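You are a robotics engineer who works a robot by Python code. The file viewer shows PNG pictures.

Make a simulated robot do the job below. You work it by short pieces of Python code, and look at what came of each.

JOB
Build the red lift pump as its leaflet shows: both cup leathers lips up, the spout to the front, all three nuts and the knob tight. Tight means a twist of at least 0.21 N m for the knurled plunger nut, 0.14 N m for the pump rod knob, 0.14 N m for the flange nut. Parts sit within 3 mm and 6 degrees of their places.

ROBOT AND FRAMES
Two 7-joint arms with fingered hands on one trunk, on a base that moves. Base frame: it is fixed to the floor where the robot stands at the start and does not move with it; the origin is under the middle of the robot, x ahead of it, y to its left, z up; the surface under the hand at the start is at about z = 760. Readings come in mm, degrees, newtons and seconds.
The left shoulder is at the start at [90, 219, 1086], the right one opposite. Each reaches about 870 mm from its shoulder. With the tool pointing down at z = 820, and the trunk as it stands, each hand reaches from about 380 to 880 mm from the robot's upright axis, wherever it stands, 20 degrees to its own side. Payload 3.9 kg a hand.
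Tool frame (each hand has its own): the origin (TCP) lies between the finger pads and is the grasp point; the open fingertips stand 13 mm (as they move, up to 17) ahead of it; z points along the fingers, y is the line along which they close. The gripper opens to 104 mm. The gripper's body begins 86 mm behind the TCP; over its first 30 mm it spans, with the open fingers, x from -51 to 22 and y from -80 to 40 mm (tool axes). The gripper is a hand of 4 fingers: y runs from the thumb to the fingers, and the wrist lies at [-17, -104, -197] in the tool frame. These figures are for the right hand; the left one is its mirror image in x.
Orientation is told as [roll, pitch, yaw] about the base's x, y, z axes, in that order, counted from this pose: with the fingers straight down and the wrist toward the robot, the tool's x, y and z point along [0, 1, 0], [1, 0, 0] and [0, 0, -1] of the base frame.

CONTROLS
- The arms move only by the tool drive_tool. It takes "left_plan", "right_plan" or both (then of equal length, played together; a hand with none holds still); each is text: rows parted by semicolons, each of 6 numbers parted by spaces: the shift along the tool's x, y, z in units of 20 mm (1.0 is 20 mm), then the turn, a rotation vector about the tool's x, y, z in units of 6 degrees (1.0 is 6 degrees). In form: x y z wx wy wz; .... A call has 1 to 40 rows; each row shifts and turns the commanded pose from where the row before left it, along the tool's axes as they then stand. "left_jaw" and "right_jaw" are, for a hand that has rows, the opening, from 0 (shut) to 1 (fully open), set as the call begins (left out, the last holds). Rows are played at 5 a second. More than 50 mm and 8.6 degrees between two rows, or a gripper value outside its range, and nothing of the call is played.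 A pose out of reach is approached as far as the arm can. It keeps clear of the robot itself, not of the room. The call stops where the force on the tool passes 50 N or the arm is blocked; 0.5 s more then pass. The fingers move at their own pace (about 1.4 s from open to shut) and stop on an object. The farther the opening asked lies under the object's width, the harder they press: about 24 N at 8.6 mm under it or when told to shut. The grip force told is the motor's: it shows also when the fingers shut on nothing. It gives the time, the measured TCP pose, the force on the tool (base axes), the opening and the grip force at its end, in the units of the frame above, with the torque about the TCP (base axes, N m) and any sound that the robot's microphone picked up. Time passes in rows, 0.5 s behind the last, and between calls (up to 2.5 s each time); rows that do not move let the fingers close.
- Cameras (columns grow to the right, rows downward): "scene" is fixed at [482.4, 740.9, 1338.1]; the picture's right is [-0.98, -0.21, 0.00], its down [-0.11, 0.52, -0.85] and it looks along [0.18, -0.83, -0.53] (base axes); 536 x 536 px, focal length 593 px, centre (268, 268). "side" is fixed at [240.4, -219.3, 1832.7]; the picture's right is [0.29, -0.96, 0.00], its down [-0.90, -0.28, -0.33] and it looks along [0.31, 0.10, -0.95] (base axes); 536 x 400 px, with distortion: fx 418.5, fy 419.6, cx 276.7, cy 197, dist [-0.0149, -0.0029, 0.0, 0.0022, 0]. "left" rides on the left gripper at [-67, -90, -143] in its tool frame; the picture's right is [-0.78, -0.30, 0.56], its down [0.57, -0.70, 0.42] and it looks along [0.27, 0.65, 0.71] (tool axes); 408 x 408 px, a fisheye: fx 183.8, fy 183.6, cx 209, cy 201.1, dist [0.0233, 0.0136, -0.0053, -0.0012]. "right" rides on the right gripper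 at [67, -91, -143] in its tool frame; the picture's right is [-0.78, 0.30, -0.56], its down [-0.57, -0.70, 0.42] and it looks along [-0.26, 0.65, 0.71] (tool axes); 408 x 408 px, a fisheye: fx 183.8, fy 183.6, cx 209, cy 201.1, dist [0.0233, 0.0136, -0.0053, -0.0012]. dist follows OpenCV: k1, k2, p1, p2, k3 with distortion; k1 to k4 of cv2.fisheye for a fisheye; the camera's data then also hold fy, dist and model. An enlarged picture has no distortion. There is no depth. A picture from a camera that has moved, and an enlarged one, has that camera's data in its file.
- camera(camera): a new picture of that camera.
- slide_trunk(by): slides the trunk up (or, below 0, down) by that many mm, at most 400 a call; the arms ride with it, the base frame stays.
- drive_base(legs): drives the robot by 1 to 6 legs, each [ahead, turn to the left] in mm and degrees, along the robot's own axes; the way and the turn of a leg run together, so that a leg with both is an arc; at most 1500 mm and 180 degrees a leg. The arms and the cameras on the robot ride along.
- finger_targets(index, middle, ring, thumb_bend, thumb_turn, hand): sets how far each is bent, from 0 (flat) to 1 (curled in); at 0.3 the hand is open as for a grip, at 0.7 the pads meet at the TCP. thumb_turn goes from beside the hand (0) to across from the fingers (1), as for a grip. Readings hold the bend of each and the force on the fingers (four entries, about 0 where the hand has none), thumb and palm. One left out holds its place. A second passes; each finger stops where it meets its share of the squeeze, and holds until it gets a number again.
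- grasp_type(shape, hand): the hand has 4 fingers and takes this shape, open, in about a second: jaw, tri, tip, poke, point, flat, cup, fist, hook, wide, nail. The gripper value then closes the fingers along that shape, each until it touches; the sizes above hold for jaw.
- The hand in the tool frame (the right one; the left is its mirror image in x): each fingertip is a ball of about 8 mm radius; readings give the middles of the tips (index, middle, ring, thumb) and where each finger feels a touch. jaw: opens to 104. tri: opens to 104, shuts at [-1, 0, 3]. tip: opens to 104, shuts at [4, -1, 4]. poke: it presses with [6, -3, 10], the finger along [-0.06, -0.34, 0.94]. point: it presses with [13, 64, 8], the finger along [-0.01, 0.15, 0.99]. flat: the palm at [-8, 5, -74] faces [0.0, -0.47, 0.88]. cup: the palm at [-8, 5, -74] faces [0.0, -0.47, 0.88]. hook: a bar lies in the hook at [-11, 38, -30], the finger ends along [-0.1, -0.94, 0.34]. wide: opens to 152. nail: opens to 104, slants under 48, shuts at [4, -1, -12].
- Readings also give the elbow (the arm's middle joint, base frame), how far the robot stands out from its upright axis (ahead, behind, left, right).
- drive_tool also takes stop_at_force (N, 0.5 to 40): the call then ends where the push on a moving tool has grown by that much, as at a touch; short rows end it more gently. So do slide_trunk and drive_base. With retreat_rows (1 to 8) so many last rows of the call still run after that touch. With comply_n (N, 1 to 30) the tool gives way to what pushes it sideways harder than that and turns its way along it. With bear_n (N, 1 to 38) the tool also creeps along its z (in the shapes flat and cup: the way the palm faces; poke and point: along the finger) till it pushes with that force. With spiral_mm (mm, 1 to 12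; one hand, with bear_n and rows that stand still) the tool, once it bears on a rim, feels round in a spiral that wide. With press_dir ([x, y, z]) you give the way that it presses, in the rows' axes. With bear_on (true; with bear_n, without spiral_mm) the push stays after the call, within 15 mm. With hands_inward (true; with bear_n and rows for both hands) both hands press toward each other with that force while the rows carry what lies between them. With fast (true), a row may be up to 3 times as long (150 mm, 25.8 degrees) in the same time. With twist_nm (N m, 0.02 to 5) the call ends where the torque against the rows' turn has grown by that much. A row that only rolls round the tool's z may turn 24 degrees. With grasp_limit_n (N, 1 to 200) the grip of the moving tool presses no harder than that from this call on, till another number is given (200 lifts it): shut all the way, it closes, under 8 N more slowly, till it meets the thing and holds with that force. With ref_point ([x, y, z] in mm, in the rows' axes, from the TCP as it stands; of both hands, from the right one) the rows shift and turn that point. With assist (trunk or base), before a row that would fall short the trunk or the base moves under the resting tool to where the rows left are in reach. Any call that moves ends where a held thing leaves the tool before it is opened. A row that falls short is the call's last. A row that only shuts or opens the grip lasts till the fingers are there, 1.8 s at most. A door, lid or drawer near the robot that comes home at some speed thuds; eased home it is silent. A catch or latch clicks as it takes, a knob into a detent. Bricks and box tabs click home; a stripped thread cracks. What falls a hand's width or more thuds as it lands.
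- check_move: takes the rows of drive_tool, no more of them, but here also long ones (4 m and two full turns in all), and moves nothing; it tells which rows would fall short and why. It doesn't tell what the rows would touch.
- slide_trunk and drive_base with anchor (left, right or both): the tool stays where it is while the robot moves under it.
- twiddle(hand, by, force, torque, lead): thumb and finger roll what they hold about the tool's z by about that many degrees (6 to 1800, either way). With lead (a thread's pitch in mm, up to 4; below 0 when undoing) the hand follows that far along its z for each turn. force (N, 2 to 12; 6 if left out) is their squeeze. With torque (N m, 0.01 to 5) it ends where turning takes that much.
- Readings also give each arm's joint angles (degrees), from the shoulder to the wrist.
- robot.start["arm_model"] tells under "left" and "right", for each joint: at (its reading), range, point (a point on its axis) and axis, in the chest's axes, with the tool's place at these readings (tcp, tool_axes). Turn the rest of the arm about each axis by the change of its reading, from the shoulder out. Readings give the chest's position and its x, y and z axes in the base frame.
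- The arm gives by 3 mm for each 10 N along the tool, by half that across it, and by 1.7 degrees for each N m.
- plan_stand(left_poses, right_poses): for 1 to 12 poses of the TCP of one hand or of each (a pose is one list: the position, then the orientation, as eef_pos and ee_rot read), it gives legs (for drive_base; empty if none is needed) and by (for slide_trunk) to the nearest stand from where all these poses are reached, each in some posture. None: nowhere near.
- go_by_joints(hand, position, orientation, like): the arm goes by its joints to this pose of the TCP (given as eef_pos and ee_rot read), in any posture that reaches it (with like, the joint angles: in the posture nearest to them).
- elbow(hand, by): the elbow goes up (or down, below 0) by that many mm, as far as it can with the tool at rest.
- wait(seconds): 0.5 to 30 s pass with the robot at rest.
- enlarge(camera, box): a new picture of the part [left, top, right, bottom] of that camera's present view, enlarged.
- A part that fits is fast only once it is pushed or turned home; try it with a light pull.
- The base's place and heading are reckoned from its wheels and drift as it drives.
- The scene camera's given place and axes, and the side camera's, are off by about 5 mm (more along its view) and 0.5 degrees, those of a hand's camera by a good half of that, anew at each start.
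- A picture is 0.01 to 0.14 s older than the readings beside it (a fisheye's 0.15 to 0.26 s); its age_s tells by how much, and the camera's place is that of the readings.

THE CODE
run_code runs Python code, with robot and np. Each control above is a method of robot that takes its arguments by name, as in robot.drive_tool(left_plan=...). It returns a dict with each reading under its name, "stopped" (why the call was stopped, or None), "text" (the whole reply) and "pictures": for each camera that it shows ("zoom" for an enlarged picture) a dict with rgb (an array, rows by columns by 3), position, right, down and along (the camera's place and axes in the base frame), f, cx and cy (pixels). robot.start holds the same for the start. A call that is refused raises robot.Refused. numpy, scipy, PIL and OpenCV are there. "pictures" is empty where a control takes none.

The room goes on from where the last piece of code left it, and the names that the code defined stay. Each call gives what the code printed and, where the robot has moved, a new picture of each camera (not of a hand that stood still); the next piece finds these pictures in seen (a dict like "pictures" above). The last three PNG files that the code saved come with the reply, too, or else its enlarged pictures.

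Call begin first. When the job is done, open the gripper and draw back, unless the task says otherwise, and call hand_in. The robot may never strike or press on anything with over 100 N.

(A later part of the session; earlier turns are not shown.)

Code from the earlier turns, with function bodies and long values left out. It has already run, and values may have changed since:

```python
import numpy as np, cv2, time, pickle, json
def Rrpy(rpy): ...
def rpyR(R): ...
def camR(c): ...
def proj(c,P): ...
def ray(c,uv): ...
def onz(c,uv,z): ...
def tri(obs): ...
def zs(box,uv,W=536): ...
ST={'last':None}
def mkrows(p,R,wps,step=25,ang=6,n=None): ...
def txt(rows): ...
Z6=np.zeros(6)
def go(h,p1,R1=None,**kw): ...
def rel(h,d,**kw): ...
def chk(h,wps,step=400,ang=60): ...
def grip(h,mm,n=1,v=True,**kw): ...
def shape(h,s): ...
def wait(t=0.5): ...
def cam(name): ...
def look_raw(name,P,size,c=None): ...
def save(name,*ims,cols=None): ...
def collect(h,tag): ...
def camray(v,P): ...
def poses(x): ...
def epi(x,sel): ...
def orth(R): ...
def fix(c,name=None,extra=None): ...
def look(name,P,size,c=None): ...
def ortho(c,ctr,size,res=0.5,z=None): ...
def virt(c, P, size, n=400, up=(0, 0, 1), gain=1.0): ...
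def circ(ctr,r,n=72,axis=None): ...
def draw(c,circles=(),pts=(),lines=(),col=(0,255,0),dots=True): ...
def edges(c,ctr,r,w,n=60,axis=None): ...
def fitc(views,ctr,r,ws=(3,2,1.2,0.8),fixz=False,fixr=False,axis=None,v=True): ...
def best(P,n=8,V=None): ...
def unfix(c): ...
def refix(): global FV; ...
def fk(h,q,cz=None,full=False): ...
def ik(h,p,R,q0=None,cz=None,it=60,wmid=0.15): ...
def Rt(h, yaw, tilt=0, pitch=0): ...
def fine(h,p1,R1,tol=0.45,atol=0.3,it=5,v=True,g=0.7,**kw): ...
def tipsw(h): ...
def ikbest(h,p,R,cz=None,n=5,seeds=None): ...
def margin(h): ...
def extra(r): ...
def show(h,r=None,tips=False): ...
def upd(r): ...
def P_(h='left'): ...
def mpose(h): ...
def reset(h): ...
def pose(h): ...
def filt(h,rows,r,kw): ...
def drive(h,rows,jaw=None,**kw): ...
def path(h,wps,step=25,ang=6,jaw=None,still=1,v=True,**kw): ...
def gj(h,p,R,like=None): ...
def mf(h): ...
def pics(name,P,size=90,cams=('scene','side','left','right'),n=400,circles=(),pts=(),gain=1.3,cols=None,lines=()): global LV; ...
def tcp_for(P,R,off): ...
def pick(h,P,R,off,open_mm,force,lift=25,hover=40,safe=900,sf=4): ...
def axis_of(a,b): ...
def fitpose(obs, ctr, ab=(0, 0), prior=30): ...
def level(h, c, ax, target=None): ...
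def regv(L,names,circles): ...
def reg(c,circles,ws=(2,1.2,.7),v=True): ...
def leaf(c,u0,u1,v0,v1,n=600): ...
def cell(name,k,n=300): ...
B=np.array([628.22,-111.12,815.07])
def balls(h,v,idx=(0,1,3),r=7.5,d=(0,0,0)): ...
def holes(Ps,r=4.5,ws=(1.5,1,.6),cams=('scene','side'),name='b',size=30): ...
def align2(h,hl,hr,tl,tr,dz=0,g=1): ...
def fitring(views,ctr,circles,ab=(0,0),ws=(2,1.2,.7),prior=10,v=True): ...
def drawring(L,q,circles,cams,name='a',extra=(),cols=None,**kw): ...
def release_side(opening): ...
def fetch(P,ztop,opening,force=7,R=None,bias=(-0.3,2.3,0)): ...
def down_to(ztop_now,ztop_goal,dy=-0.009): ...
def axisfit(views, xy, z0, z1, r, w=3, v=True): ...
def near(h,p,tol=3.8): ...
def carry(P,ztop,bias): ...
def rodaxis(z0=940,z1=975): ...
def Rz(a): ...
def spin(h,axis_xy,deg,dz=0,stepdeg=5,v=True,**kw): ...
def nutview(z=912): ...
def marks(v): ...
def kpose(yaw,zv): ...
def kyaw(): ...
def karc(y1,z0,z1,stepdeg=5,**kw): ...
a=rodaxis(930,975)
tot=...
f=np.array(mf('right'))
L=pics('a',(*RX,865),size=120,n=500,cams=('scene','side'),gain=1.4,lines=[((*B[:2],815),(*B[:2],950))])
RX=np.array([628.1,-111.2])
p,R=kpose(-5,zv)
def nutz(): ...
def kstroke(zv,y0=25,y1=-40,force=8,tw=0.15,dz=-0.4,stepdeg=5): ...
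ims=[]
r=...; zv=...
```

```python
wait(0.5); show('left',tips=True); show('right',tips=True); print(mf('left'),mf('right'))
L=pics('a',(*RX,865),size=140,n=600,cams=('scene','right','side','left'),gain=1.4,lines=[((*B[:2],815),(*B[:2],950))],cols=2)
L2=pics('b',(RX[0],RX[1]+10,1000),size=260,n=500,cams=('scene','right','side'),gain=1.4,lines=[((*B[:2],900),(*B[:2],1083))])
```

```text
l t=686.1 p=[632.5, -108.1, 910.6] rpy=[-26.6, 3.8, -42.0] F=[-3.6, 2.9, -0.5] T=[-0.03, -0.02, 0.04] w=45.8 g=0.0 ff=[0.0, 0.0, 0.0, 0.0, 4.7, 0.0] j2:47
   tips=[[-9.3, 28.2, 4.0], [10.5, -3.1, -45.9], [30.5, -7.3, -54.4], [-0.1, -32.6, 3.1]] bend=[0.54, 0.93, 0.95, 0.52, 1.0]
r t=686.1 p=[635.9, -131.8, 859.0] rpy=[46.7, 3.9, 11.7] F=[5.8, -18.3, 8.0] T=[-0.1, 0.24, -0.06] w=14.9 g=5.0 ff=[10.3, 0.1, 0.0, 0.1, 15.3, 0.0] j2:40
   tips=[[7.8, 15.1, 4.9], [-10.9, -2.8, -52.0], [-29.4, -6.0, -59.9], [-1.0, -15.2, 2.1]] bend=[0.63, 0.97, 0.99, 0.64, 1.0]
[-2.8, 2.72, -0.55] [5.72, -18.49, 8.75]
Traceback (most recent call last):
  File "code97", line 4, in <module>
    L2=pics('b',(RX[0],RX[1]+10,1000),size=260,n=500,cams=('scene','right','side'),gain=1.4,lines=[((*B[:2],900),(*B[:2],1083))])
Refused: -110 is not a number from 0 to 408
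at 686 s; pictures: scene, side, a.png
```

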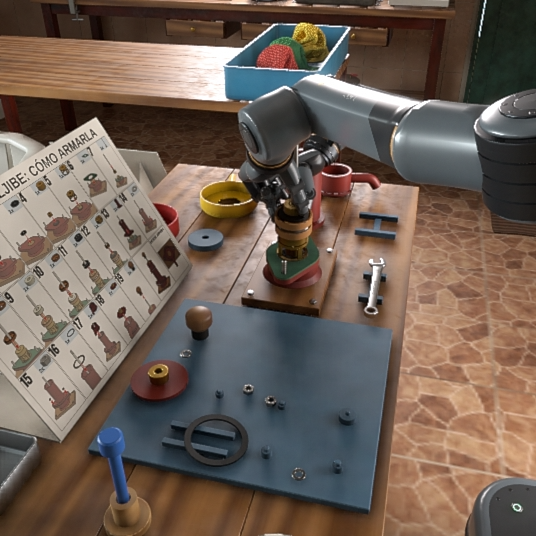

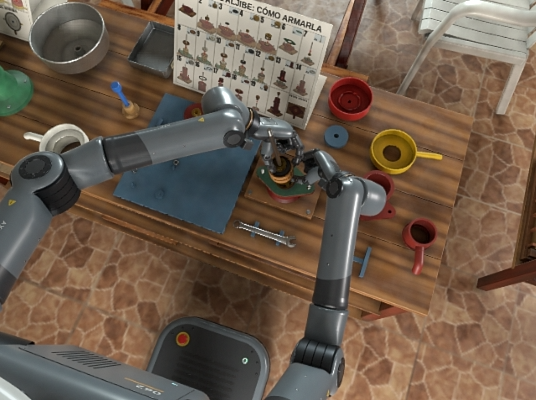

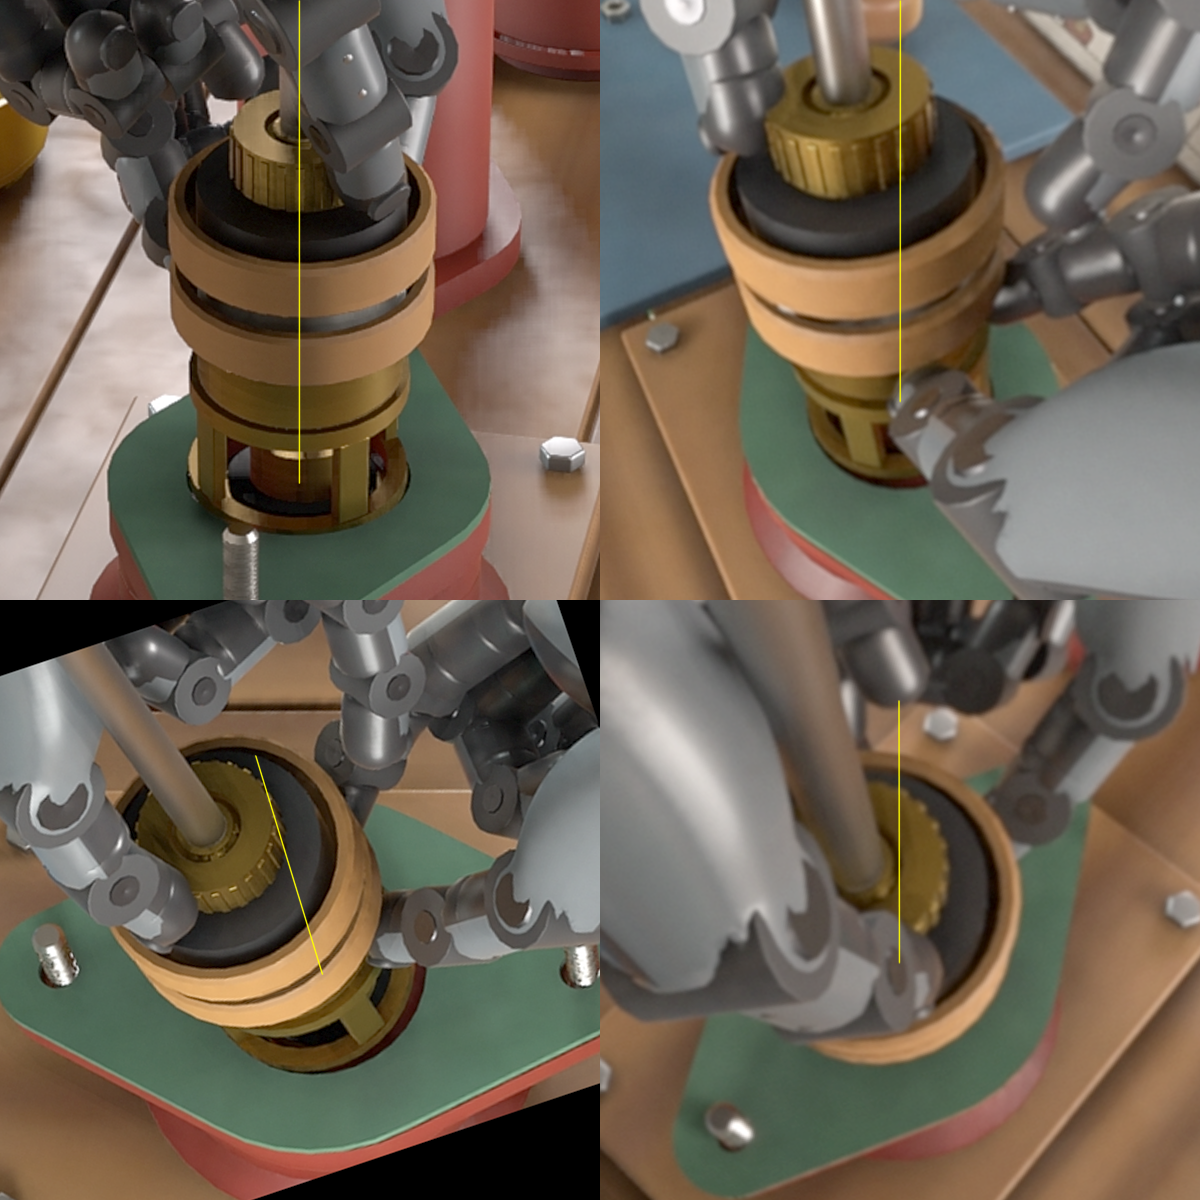

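```python
def nudge(h,d,n=1,still=2,**kw):
    R=mpose(h)[1]; return drive(h,[np.r_[R.T@np.array(d,float)/20/n,0,0,0]]*n+[Z6]*still,**kw)
nudge('right',(0.5,-2,0),n=2,jaw=17/104); show('right')
for i in range(12):
    nudge('right',(0.5,-2,0),n=2); r=ST['last']
    print(r['right_eef_pos'],mf('right'),r['right_gripper_width'],r['right_finger forces'],'L',r['left_contact_force'],r['left_finger forces'][4])
    if np.linalg.norm(mf('right'))<0.5 and r['right_finger forces'][4]<0.3 and r['right_finger forces'][0]<0.3: break
reset('right')
L=pics('a',(*RX,865),size=140,n=600,cams=('scene','right','side','left'),gain=1.4,lines=[((*B[:2],815),(*B[:2],950))],cols=2)
```

```text
r t=687.4 p=[635.6, -129.7, 858.3] rpy=[46.7, 4.0, 11.8] F=[4.5, -14.2, 6.7] T=[-0.04, 0.19, 0.02] w=21.4 g=4.6 ff=[9.1, 0.1, 0.0, 0.1, 13.0, 0.0] j2:40
[635.6, -129.9, 858.1] [3.34, -11.2, 6.66] 21.4 [8.6, 0.1, 0.0, 0.0, 10.8, 0.0] L [-1.8, 1.0, -0.1] 2.4
[634.9, -132.0, 857.6] [3.1, -9.58, 5.82] 21.5 [7.9, 0.0, 0.0, 0.0, 9.5, 0.1] L [-2.8, 0.7, -0.3] 2.0
[636.5, -132.1, 856.3] [2.21, -7.72, 4.42] 21.4 [6.8, 0.0, 0.0, 0.0, 7.1, 0.0] L [-2.1, -0.9, -0.7] 1.1
[634.4, -132.2, 856.0] [1.66, -6.4, 2.9] 21.0 [6.2, 0.1, 0.0, 0.0, 5.8, 0.1] L [0.1, -0.1, -0.1] 0.3
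[637.1, -133.6, 854.5] [1.73, -4.32, 1.04] 21.0 [5.5, 0.0, 0.0, 0.1, 4.4, 0.1] L [0.6, 0.6, 0.5] 0.1
[635.1, -136.5, 854.1] [2.02, -3.56, 0.28] 20.9 [4.5, 0.0, 0.0, 0.0, 3.6, 0.0] L [0.6, 0.4, 0.5] 0.1
[637.2, -136.9, 853.4] [1.77, -2.3, -0.12] 19.9 [3.6, 0.0, 0.0, 0.0, 2.5, 0.0] L [0.0, -0.8, 0.5] 0.0
[636.6, -139.2, 852.6] [2.34, -1.57, -0.42] 19.5 [2.9, 0.0, 0.0, 0.0, 1.3, 0.1] L [0.1, 0.2, -0.2] 0.1
  >> stopped in row 4 (right hand): the held thing left the tool; the commanded pose is now the measured one
[636.1, -140.0, 853.1] [2.82, -1.22, 0.3] 15.0 [0.3, 0.0, 0.0, 0.0, 0.0, 0.0] L [-0.4, -0.1, 0.3] 0.0
[636.5, -143.2, 853.4] [-0.23, 0.3, 0.19] 15.4 [0.0, 0.0, 0.0, 0.1, 0.1, 0.1] L [-0.4, 0.5, 0.1] 0.1
at 697 s; pictures: scene, right, side, a.png
```

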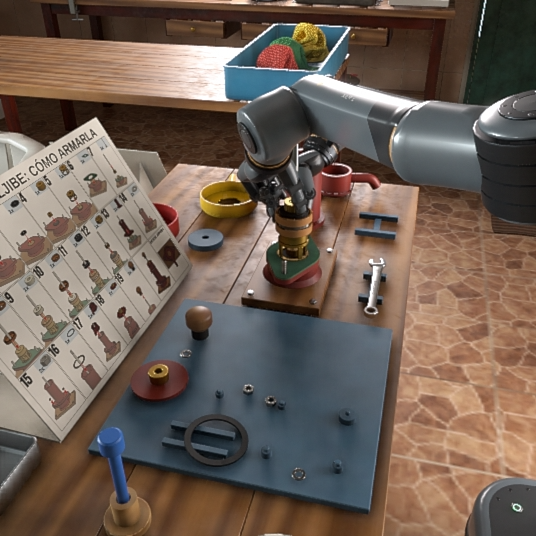

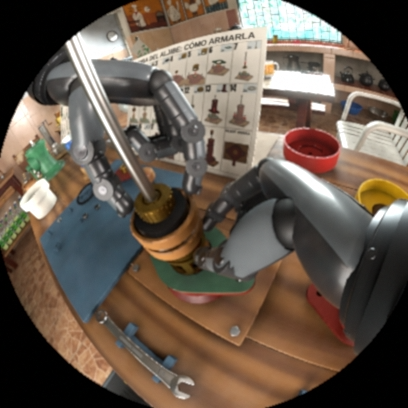

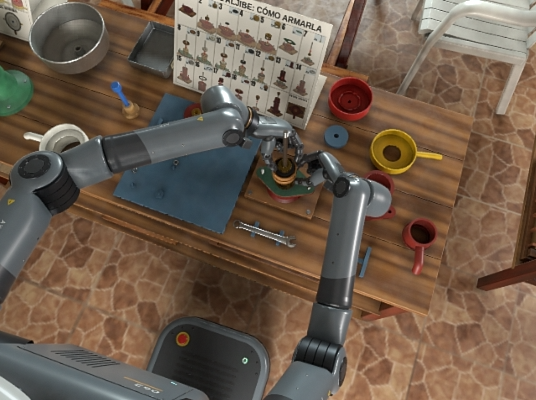

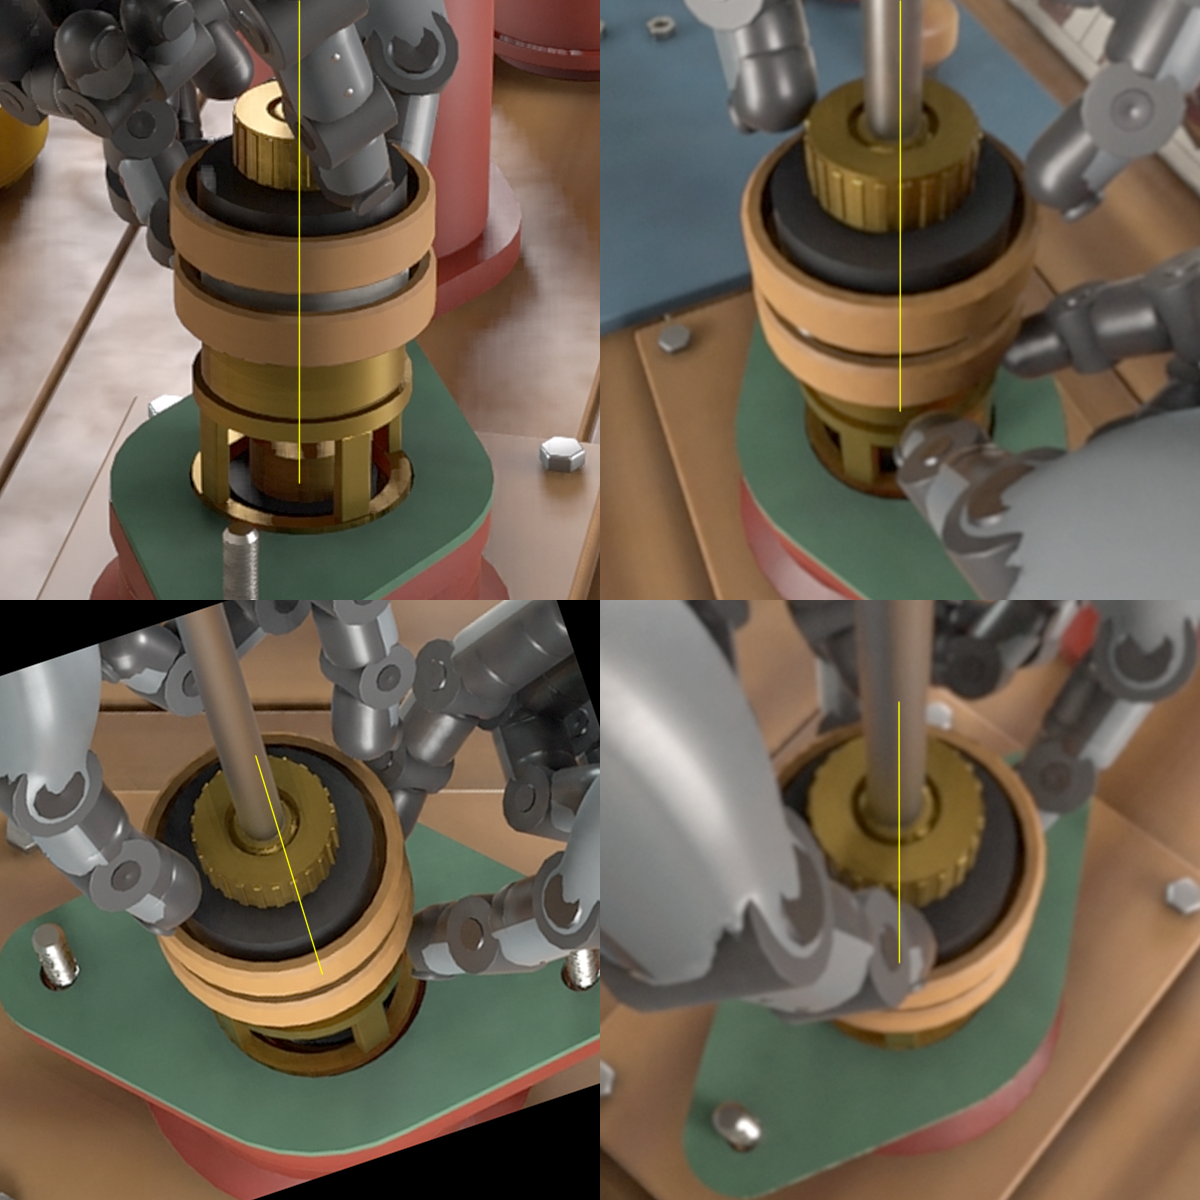

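```python
reset('left')
grip('left',50,n=2,v=False)
p,R=pose('left'); path('left',[(p+Rz(-40)@[0,10,14],R),(p+Rz(-40)@[0,70,40],R),((700,20,960),Rt('left',-10,27,4.2))],step=10,v=False)
rel('right',(2,-10,8),step=3,v=False); grip('right',66,n=2)
RX=np.array([627.5,-109.5]); RX=rodaxis(930,975)
L=pics('a',(*RX,865),size=130,n=650,cams=('scene','side'),gain=1.5,lines=[((*B[:2],815),(*B[:2],950))])
print(nutz()[0])
L2=pics('b',(*RX,830),size=70,n=500,cams=('scene','right','left'),gain=1.8)
```

```text
r t=704.6 p=[638.8, -151.8, 861.0] rpy=[47.0, 4.0, 12.3] F=[0.4, 0.2, -0.2] T=[-0.04, 0.0, 0.0] w=68.7 g=0.1 ff=[0.0, 0.1, 0.0, 0.1, 0.1, 0.1] j2:42
   tips=[[9.7, 39.6, 3.5], [-10.2, -4.3, -45.9], [-30.2, -6.8, -53.8], [-0.3, -41.6, 2.8]] bend=[0.45, 0.93, 0.95, 0.43, 0.99]
axis [ 626.86 -108.7 ] [ 0.5  -0.95]
903.05
at 705 s; pictures: scene, right, left, side, a.png, b.png
```

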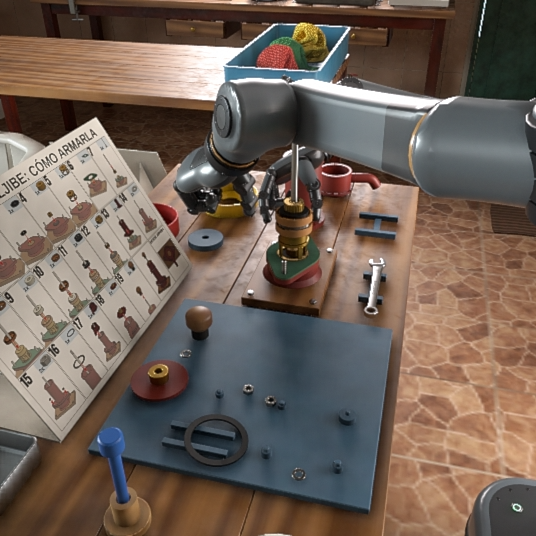

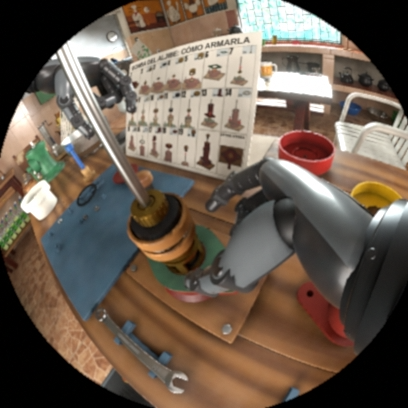

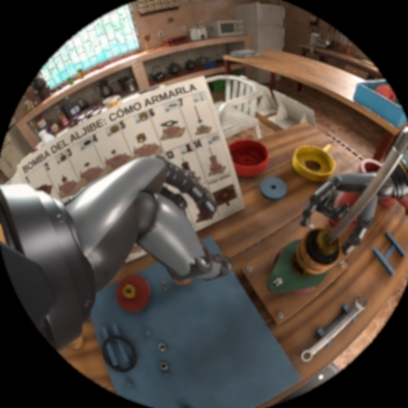

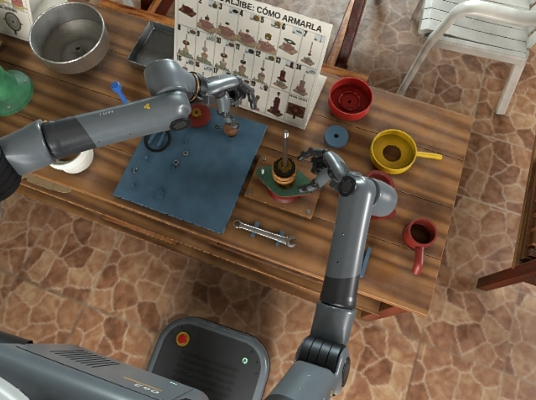

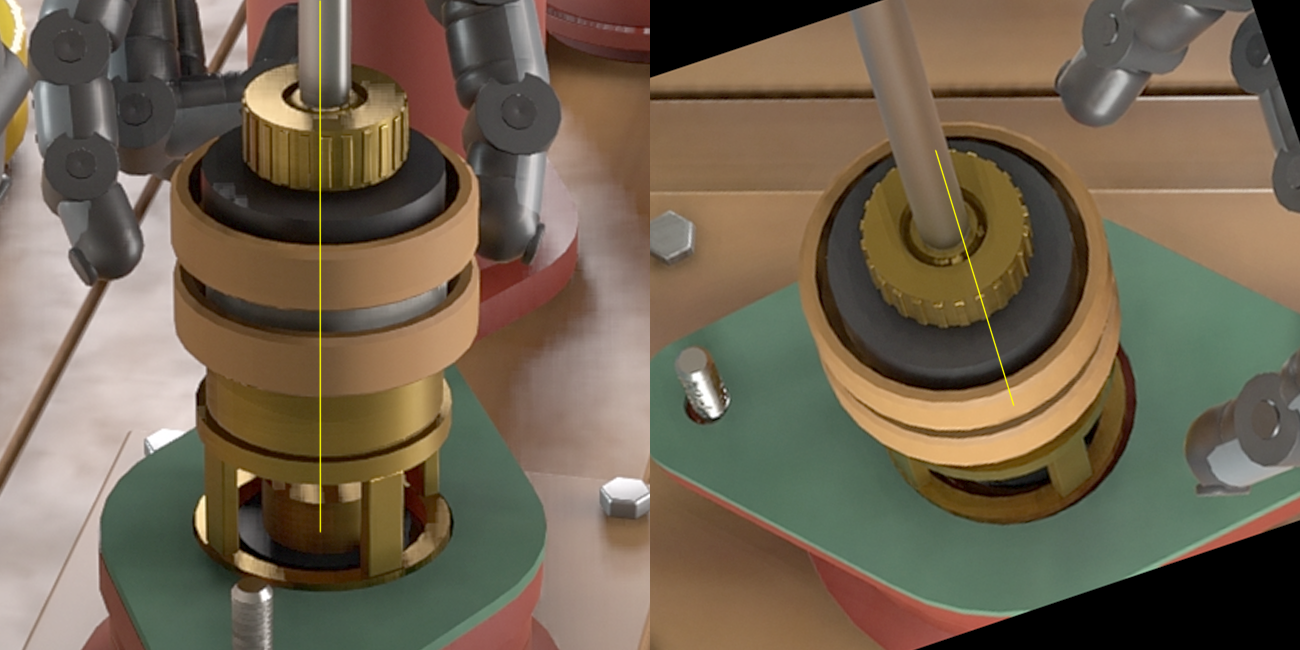

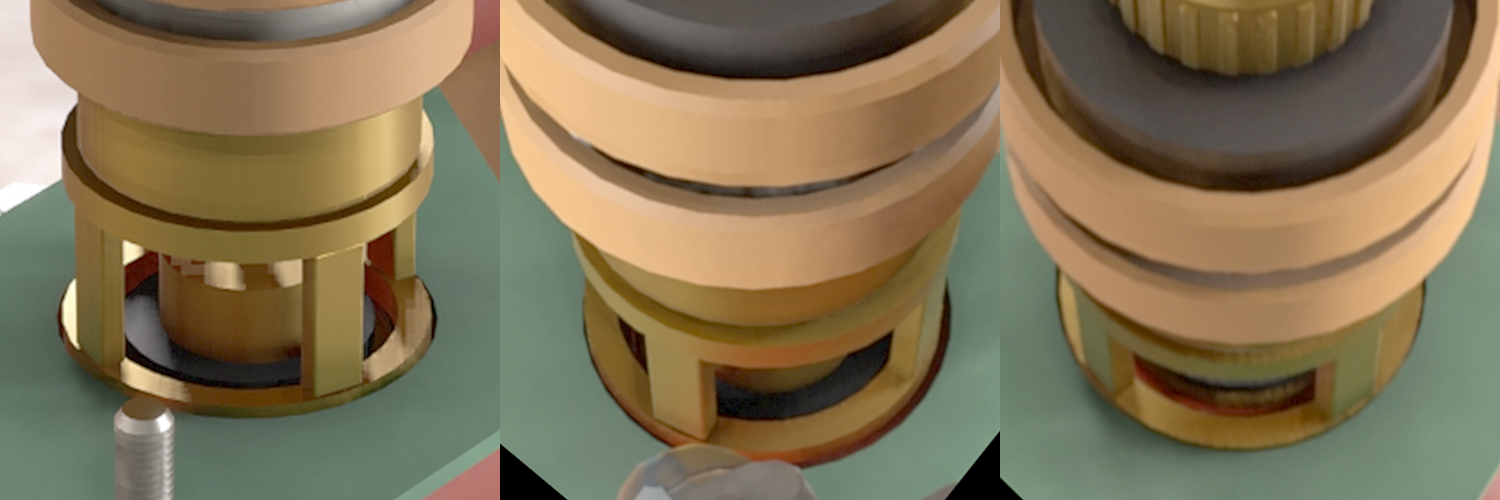

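```python
Rf=Rt('right',8,50,6.3); offf=np.array([4.4,-2.2,3.2]); lat=Rz(12)@np.array([0,-1.,0])
tp=tcp_for((*RX,853.8),Rf,offf)
go('right',tp+lat*22+[0,0,6],Rf,step=5,stop_at_force=2,v=False)
r=go('right',tp+lat*6,Rf,step=2.5,stop_at_force=2,v=False)
r=go('right',tp-lat*1.0,Rf,step=1,stop_at_force=1.5)
rodaxis(930,975)
grip('right',54,n=2,v=False)
L=pics('b',(*RX,857),size=120,n=400,cams=('scene','right','side'),gain=1.4)
grip('right',41,n=4,grasp_limit_n=12); print(mf('right'))
def pinchoff(h):
    t=tipsw(h); a,b=t[0,:2],t[3,:2]; u=(a-b)/np.linalg.norm(a-b); return round(float(np.cross(u,(a+b)/2-RX)),1),t[[0,3],2].round(1)
RX=rodaxis(930,975); print(pinchoff('right'))
L=pics('a',(*RX,857),size=120,n=400,cams=('scene','right','side'),gain=1.4)
```

```text
>> stopped in row 8 (right hand): the force on the tool changed by as much as was asked; the commanded pose now lies on the row's line, as far along as the tool got
r t=709.8 p=[631.8, -114.7, 851.5] rpy=[50.1, 4.1, 13.0] F=[0.8, -0.5, 0.2] T=[-0.02, -0.02, 0.0] w=69.0 g=0.0 ff=[0.0, 0.7, 0.0, 0.0, 0.0, 0.1] j2:39 STOP=stopped in row 8 (right hand): the force on the tool changed by as much as was asked; the commanded pose now lies on the row's line, as far along as the tool got
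axis [ 626.91 -108.68] [-0.05 -0.  ]
r t=713.4 p=[631.6, -114.9, 851.9] rpy=[50.1, 4.1, 13.0] F=[0.4, -1.0, -0.1] T=[0.0, -0.02, 0.01] w=39.1 g=1.4 ff=[1.3, 0.0, 0.1, 0.0, 2.0, 0.1] j2:39
   tips=[[9.6, 25.5, 4.9], [-10.9, -4.4, -52.0], [-29.9, -5.5, -60.0], [0.4, -30.8, 3.0]] bend=[0.55, 0.97, 0.99, 0.54, 1.0]
[-0.6, -0.94, -0.02]
axis [ 627.63 -108.47] [-0.8 -0. ]
(-0.8, array([853.9, 852.1]))
at 713 s; pictures: scene, right, side, b.png, a.png
```

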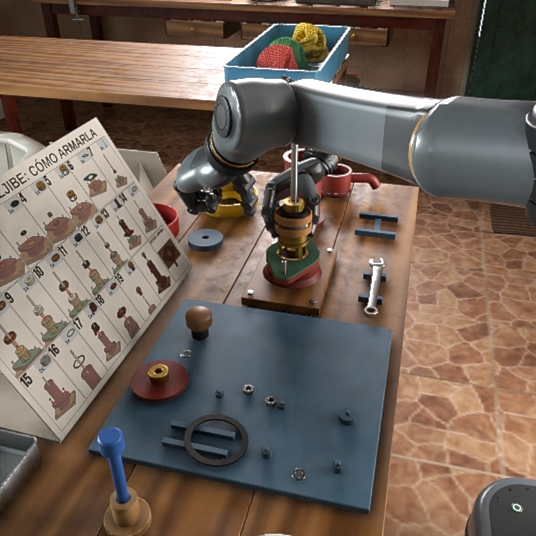

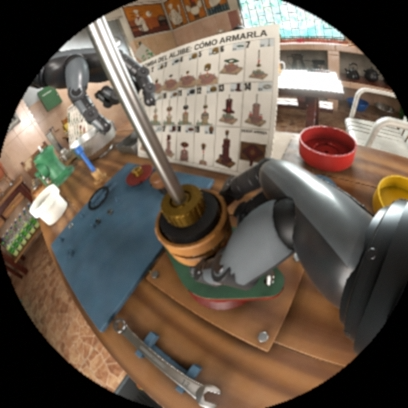

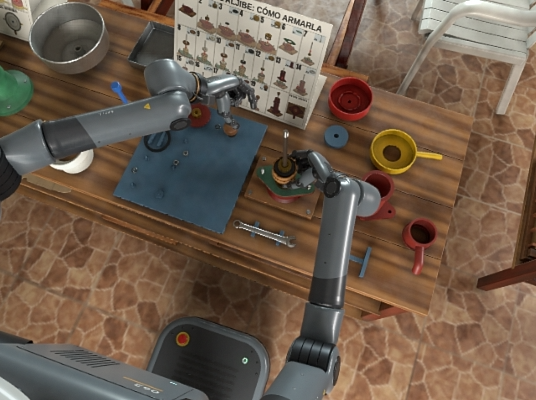

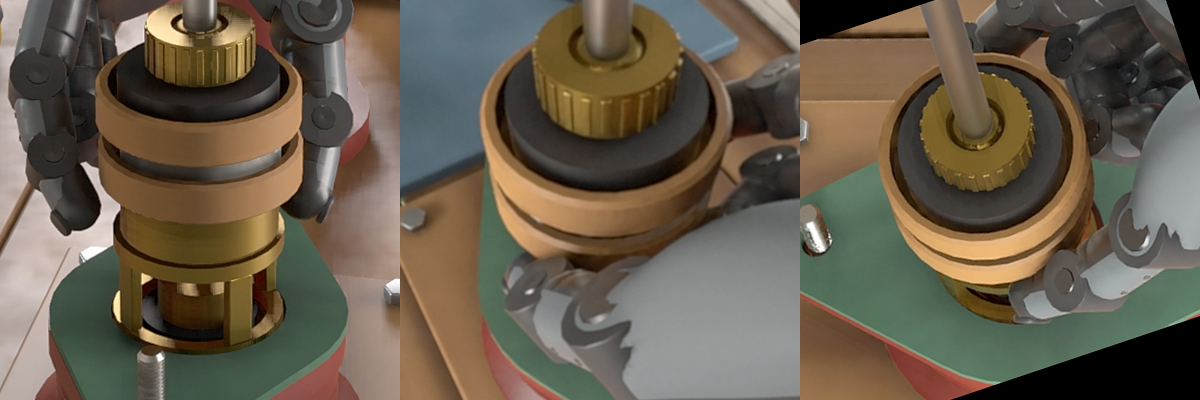

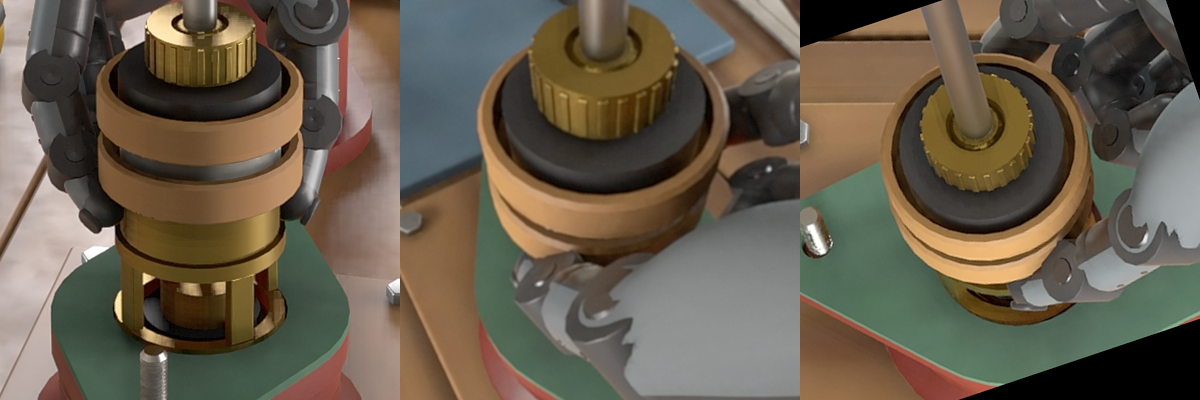

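```python
grip('right',36,n=3,grasp_limit_n=12); print(mf('right'))
for i in range(7):
    e=B[:2]-RX
    if np.abs(e).max()<0.4: break
    rel('right',np.r_[np.clip(e,-1,1),0],step=0.5,still=3,v=False); print(mf('right'),pinchoff('right'),end=' '); RX=rodaxis(930,975)
grip('right',46,n=2)
print(pinchoff('right'))
tp=tcp_for((*RX,853.8),Rf,offf)
r=go('right',tp-lat*1.5,Rf,step=1,stop_at_force=1.5)
grip('right',36,n=3,grasp_limit_n=12); RX=rodaxis(930,975); print(mf('right'),pinchoff('right'))
L=pics('a',(*RX,857),size=120,n=400,cams=('scene','right','side'),gain=1.4,lines=[((*B[:2],815),(*B[:2],950))])
```

```text
r t=714.1 p=[631.4, -114.8, 851.8] rpy=[50.1, 4.1, 13.0] F=[-1.3, -1.6, 0.3] T=[-0.04, 0.04, 0.02] w=38.8 g=3.8 ff=[3.4, 0.0, 0.0, 0.0, 4.7, 0.0] j2:39
   tips=[[9.5, 25.9, 4.2], [-10.9, -4.4, -52.0], [-29.9, -5.5, -60.0], [-0.5, -29.1, 2.9]] bend=[0.56, 0.97, 0.99, 0.55, 1.0]
[-0.62, -1.41, -0.32]
[-0.98, -0.66, -0.05] (-2.1, array([854.3, 851.4])) axis [ 627.63 -108.47] [-0. -0.]
[-1.16, 0.62, -0.16] (-2.9, array([855. , 852.1])) axis [ 627.64 -108.52] [-0.    0.05]
[-0.85, 1.27, -0.11] (-3.6, array([855.5, 851.6])) axis [ 628.67 -109.52] [-0.85  1.25]
[-0.52, 1.49, 0.0] (-3.0, array([855.6, 852.7])) axis [ 628.49 -110.25] [0.3  0.65]
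[-0.13, 0.84, 0.41] (-3.0, array([855.7, 852.7])) axis [ 628.22 -110.43] [0.3 0.1]
[-0.49, 1.08, 0.14] (-3.6, array([855.7, 852.7])) axis [ 628.31 -110.67] [-0.05  0.25]
[0.46, 1.76, 0.08] (-3.6, array([855.6, 853.2])) axis [ 628.13 -110.82] [0.2 0.1]
r t=724.5 p=[631.6, -120.6, 853.1] rpy=[50.0, 4.1, 13.0] F=[-1.0, 0.0, -0.4] T=[0.03, 0.01, -0.01] w=45.3 g=0.0 ff=[0.1, 0.0, 0.0, 0.0, 0.2, 0.1] j2:39
   tips=[[8.9, 30.1, 4.5], [-10.1, -3.6, -48.6], [-29.9, -6.6, -58.0], [-0.3, -31.9, 2.5]] bend=[0.53, 0.95, 0.98, 0.53, 1.0]
(-3.9, array([854.7, 853.4]))
  >> stopped in row 7 (right hand): the force on the tool changed by as much as was asked; the commanded pose now lies on the row's line, as far along as the tool got
r t=726.6 p=[631.7, -115.9, 853.3] rpy=[50.0, 4.1, 13.1] F=[-0.6, -0.1, -0.7] T=[0.0, 0.02, 0.01] w=46.3 g=0.0 ff=[0.1, 0.1, 0.0, 0.0, 1.1, 0.1] j2:39 STOP=stopped in row 7 (right hand): the force on the tool changed by as much as was asked; the commanded pose now lies on the row's line, as far along as the tool got
r t=727.9 p=[631.6, -115.7, 853.2] rpy=[50.1, 4.2, 13.1] F=[-1.5, -1.1, -0.3] T=[-0.01, 0.07, -0.02] w=42.3 g=11.4 ff=[10.5, 0.0, 0.0, 0.0, 11.9, 0.1] j2:39
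   tips=[[9.0, 27.1, 4.7], [-10.7, -4.2, -54.6], [-29.4, -7.2, -62.2], [-0.9, -29.6, 2.4]] bend=[0.55, 0.99, 1.0, 0.53, 1.0]
axis [ 628.59 -110.28] [-0.55 -0.4 ]
[-0.84, -0.87, 0.06] (-0.9, array([855.2, 853.2]))
at 728 s; pictures: scene, side, a.png
```

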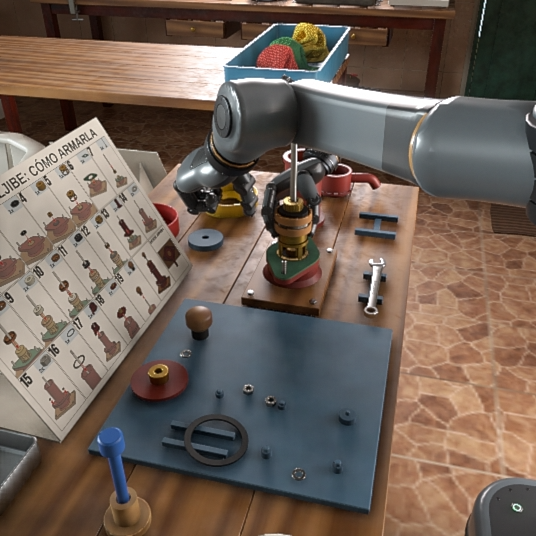

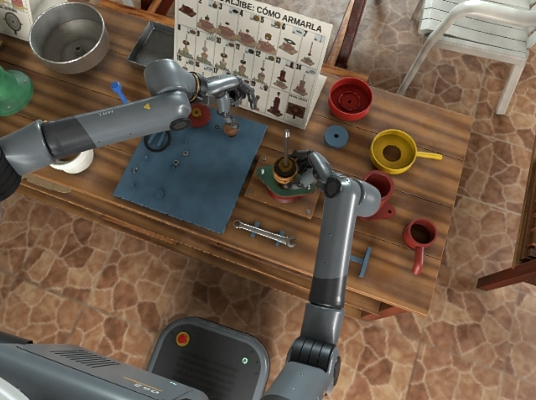

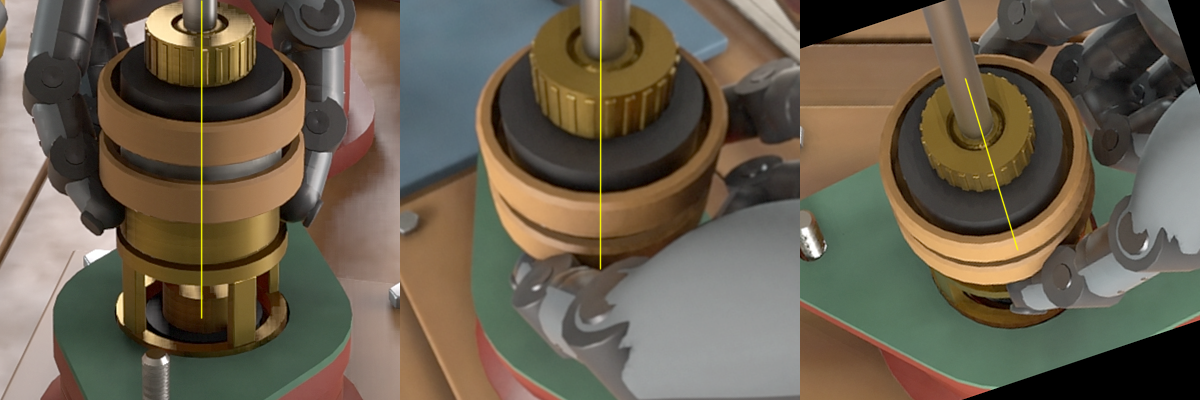

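```python
AXr=RX+[0.2,0.3]; zv=912.3
p,R=kpose(-5,zv)
path('left',[(p+[0,70,40],R),(p+[0,12,14],R)],step=15,v=False,jaw=42/104)
r=go('left',p,R,step=4,stop_at_force=2); assert not r['stopped']
def kstroke(zv,y0=25,y1=-40,force=8,tw=0.15,dz=-0.3,stepdeg=5,op=20):
    karc(y0,zv,zv,stepdeg=7.5)
    grip('left',op,n=3,grasp_limit_n=force,v=False); f0=mf('left'); w=ST['last']['left_gripper_width']
    r=karc(y1,zv,zv+dz,stepdeg=stepdeg,twist_nm=tw,still=3); f1=mf('left')
    grip('left',42,n=2,v=False); h,v=nutz(); reset('right'); po=pinchoff('right')[0]
    print(f"z={zv:.1f} nut={h} w={w} yaw={kyaw():.0f} F1={f1} TL={r['left_torque']} TR={r['right_torque']} FR={r['right_contact_force']} ff={r['left_finger forces']} | R w={r['right_gripper_width']} ff={r['right_finger forces']} off={po} {margin('left')}",r['stopped'])
    return marks(v),r,h,po
ims=[]
for i in range(3):
    im,r,h,po=kstroke(zv); ims.append(im); zv-=0.3
    if r['stopped'] or po<-3.3 or r['right_gripper_width']<39: break
save('a',*ims); rodaxis(940,975)
```

```text
l t=732.0 p=[630.9, -104.1, 912.2] rpy=[-26.9, 3.7, -7.0] F=[-0.4, 0.2, 0.3] T=[-0.01, -0.01, -0.02] w=41.6 g=0.1 ff=[0.1, 0.0, 0.1, 0.1, 0.0, 0.0] j2:54
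z=912.3 nut=902.45 w=29.0 yaw=-40 F1=[-2.16, 1.03, 1.26] TL=[-0.02, 0.0, 0.02] TR=[-0.02, 0.03, -0.05] FR=[0.4, -0.7, 0.4] ff=[4.6, 0.0, 0.0, 0.0, 6.2, 0.0] | R w=40.7 ff=[11.3, 0.1, 0.0, 0.0, 11.2, 0.0] off=-0.6 j2:48 None
z=912.0 nut=901.9 w=26.9 yaw=-40 F1=[1.05, 0.24, 3.79] TL=[0.09, 0.0, -0.03] TR=[0.0, 0.02, 0.03] FR=[-0.9, -1.7, 0.3] ff=[0.2, 0.1, 0.0, 0.0, 0.3, 0.0] | R w=42.6 ff=[10.4, 0.0, 0.0, 0.0, 11.3, 0.0] off=-0.4 j2:48 None
z=911.7 nut=901.5 w=26.8 yaw=-40 F1=[-0.48, 0.47, 15.1] TL=[-0.17, -0.03, 0.03] TR=[-0.01, 0.05, -0.01] FR=[0.8, -1.4, 0.3] ff=[13.0, 0.1, 0.1, 0.0, 4.2, 0.0] | R w=38.3 ff=[3.3, 0.0, 0.0, 0.1, 2.5, 0.0] off=-0.7 j2:49 None
axis [ 628.22 -108.93] [ 0.15 -1.4 ]
at 760 s; pictures: scene, right, left, side, a.png
```

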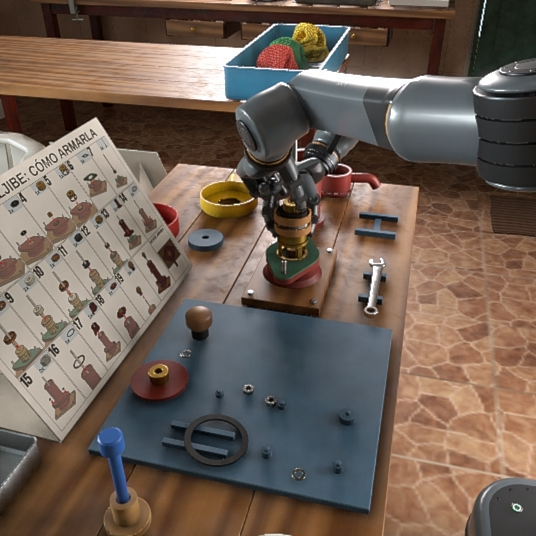

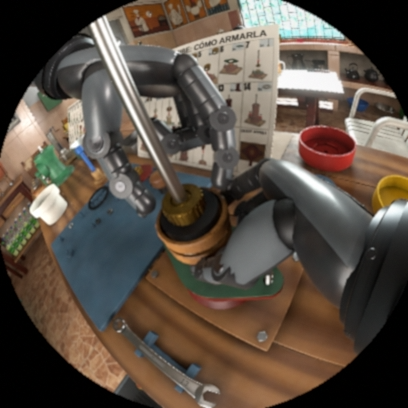

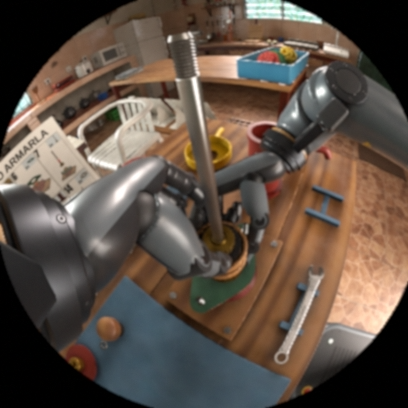

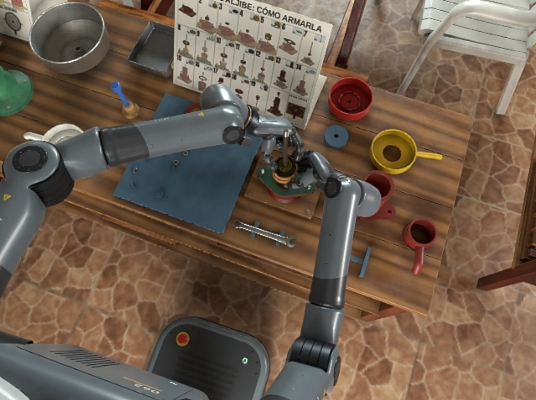

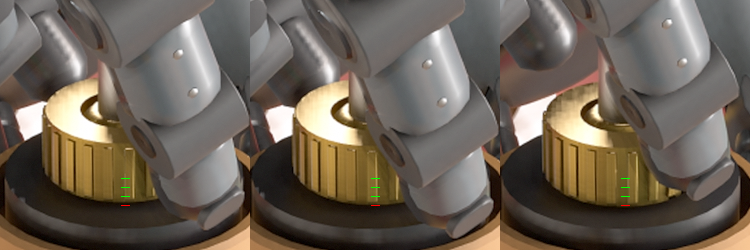

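```python
wait(0.5); show('left',tips=True); show('right',tips=True); print(pose('left')[0],kpose(-40,911.4)[0]); print(tipsw('left')[[0,3]])
RX=np.array([628.2,-109.2])
karc(-15,911,911,stop_at_force=2); show('left',tips=True); print(tipsw('left')[[0,3]])
L=pics('a',(*RX,905),size=90,n=500,cams=('scene','right','side'),gain=1.5)
save('a',*[draw(L['v'+c],balls('left',L['v'+c],(0,3),r=7.2)+[((*RX,914),15.7)]) for c in('scene','right','side')])
L=pics('b',(*RX,857),size=120,n=400,cams=('scene','right','side'),gain=1.4,lines=[((*B[:2],815),(*B[:2],950))])
```

```text
l t=760.2 p=[635.5, -105.8, 917.5] rpy=[-27.2, 3.1, -42.0] F=[0.5, -0.2, 1.3] T=[0.01, 0.01, 0.01] w=41.7 g=0.1 ff=[0.1, 0.0, 0.0, 0.0, 0.1, 0.0] j2:49
   tips=[[-9.0, 27.3, 3.4], [11.5, -3.0, -46.8], [30.5, -7.5, -53.5], [-0.5, -29.8, 2.9]] bend=[0.55, 0.93, 0.95, 0.53, 1.0]
r t=760.2 p=[631.1, -116.4, 852.0] rpy=[50.1, 4.2, 13.1] F=[-0.2, 0.2, 0.8] T=[0.0, 0.01, 0.03] w=38.8 g=2.7 ff=[2.4, 0.0, 0.0, 0.1, 3.2, 0.1] j2:39
   tips=[[9.5, 25.0, 3.9], [-11.8, -4.8, -51.6], [-30.2, -5.4, -59.7], [0.6, -27.5, 2.9]] bend=[0.56, 0.97, 0.99, 0.55, 1.0]
[ 634.2 -106.6  918.6] [ 633.35 -106.96  910.93]
[[ 648.06 -132.01  918.21]
 [ 610.84  -87.88  917.86]]
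  >> stopped in row 3 (left hand): the force on the tool changed by as much as was asked; the commanded pose now lies on the row's line, as far along as the tool got
l t=761.4 p=[631.2, -108.2, 905.1] rpy=[-26.6, 4.3, -37.5] F=[0.2, 0.1, 1.8] T=[-0.02, 0.01, -0.01] w=42.7 g=0.0 ff=[0.0, 0.0, 0.1, 0.0, 0.3, 0.1] j2:50 STOP=stopped in row 3 (left hand): the force on the tool changed by as much as was asked; the commanded pose now lies on the row's line, as far along as the tool got
   tips=[[-8.6, 28.2, 4.0], [11.5, -3.0, -46.8], [30.5, -7.5, -53.5], [-0.5, -29.8, 2.9]] bend=[0.54, 0.93, 0.95, 0.53, 1.0]
[[ 647.75 -132.85  903.26]
 [ 606.42  -91.39  904.97]]
at 761 s; pictures: scene, left, side, a.png, b.png
```

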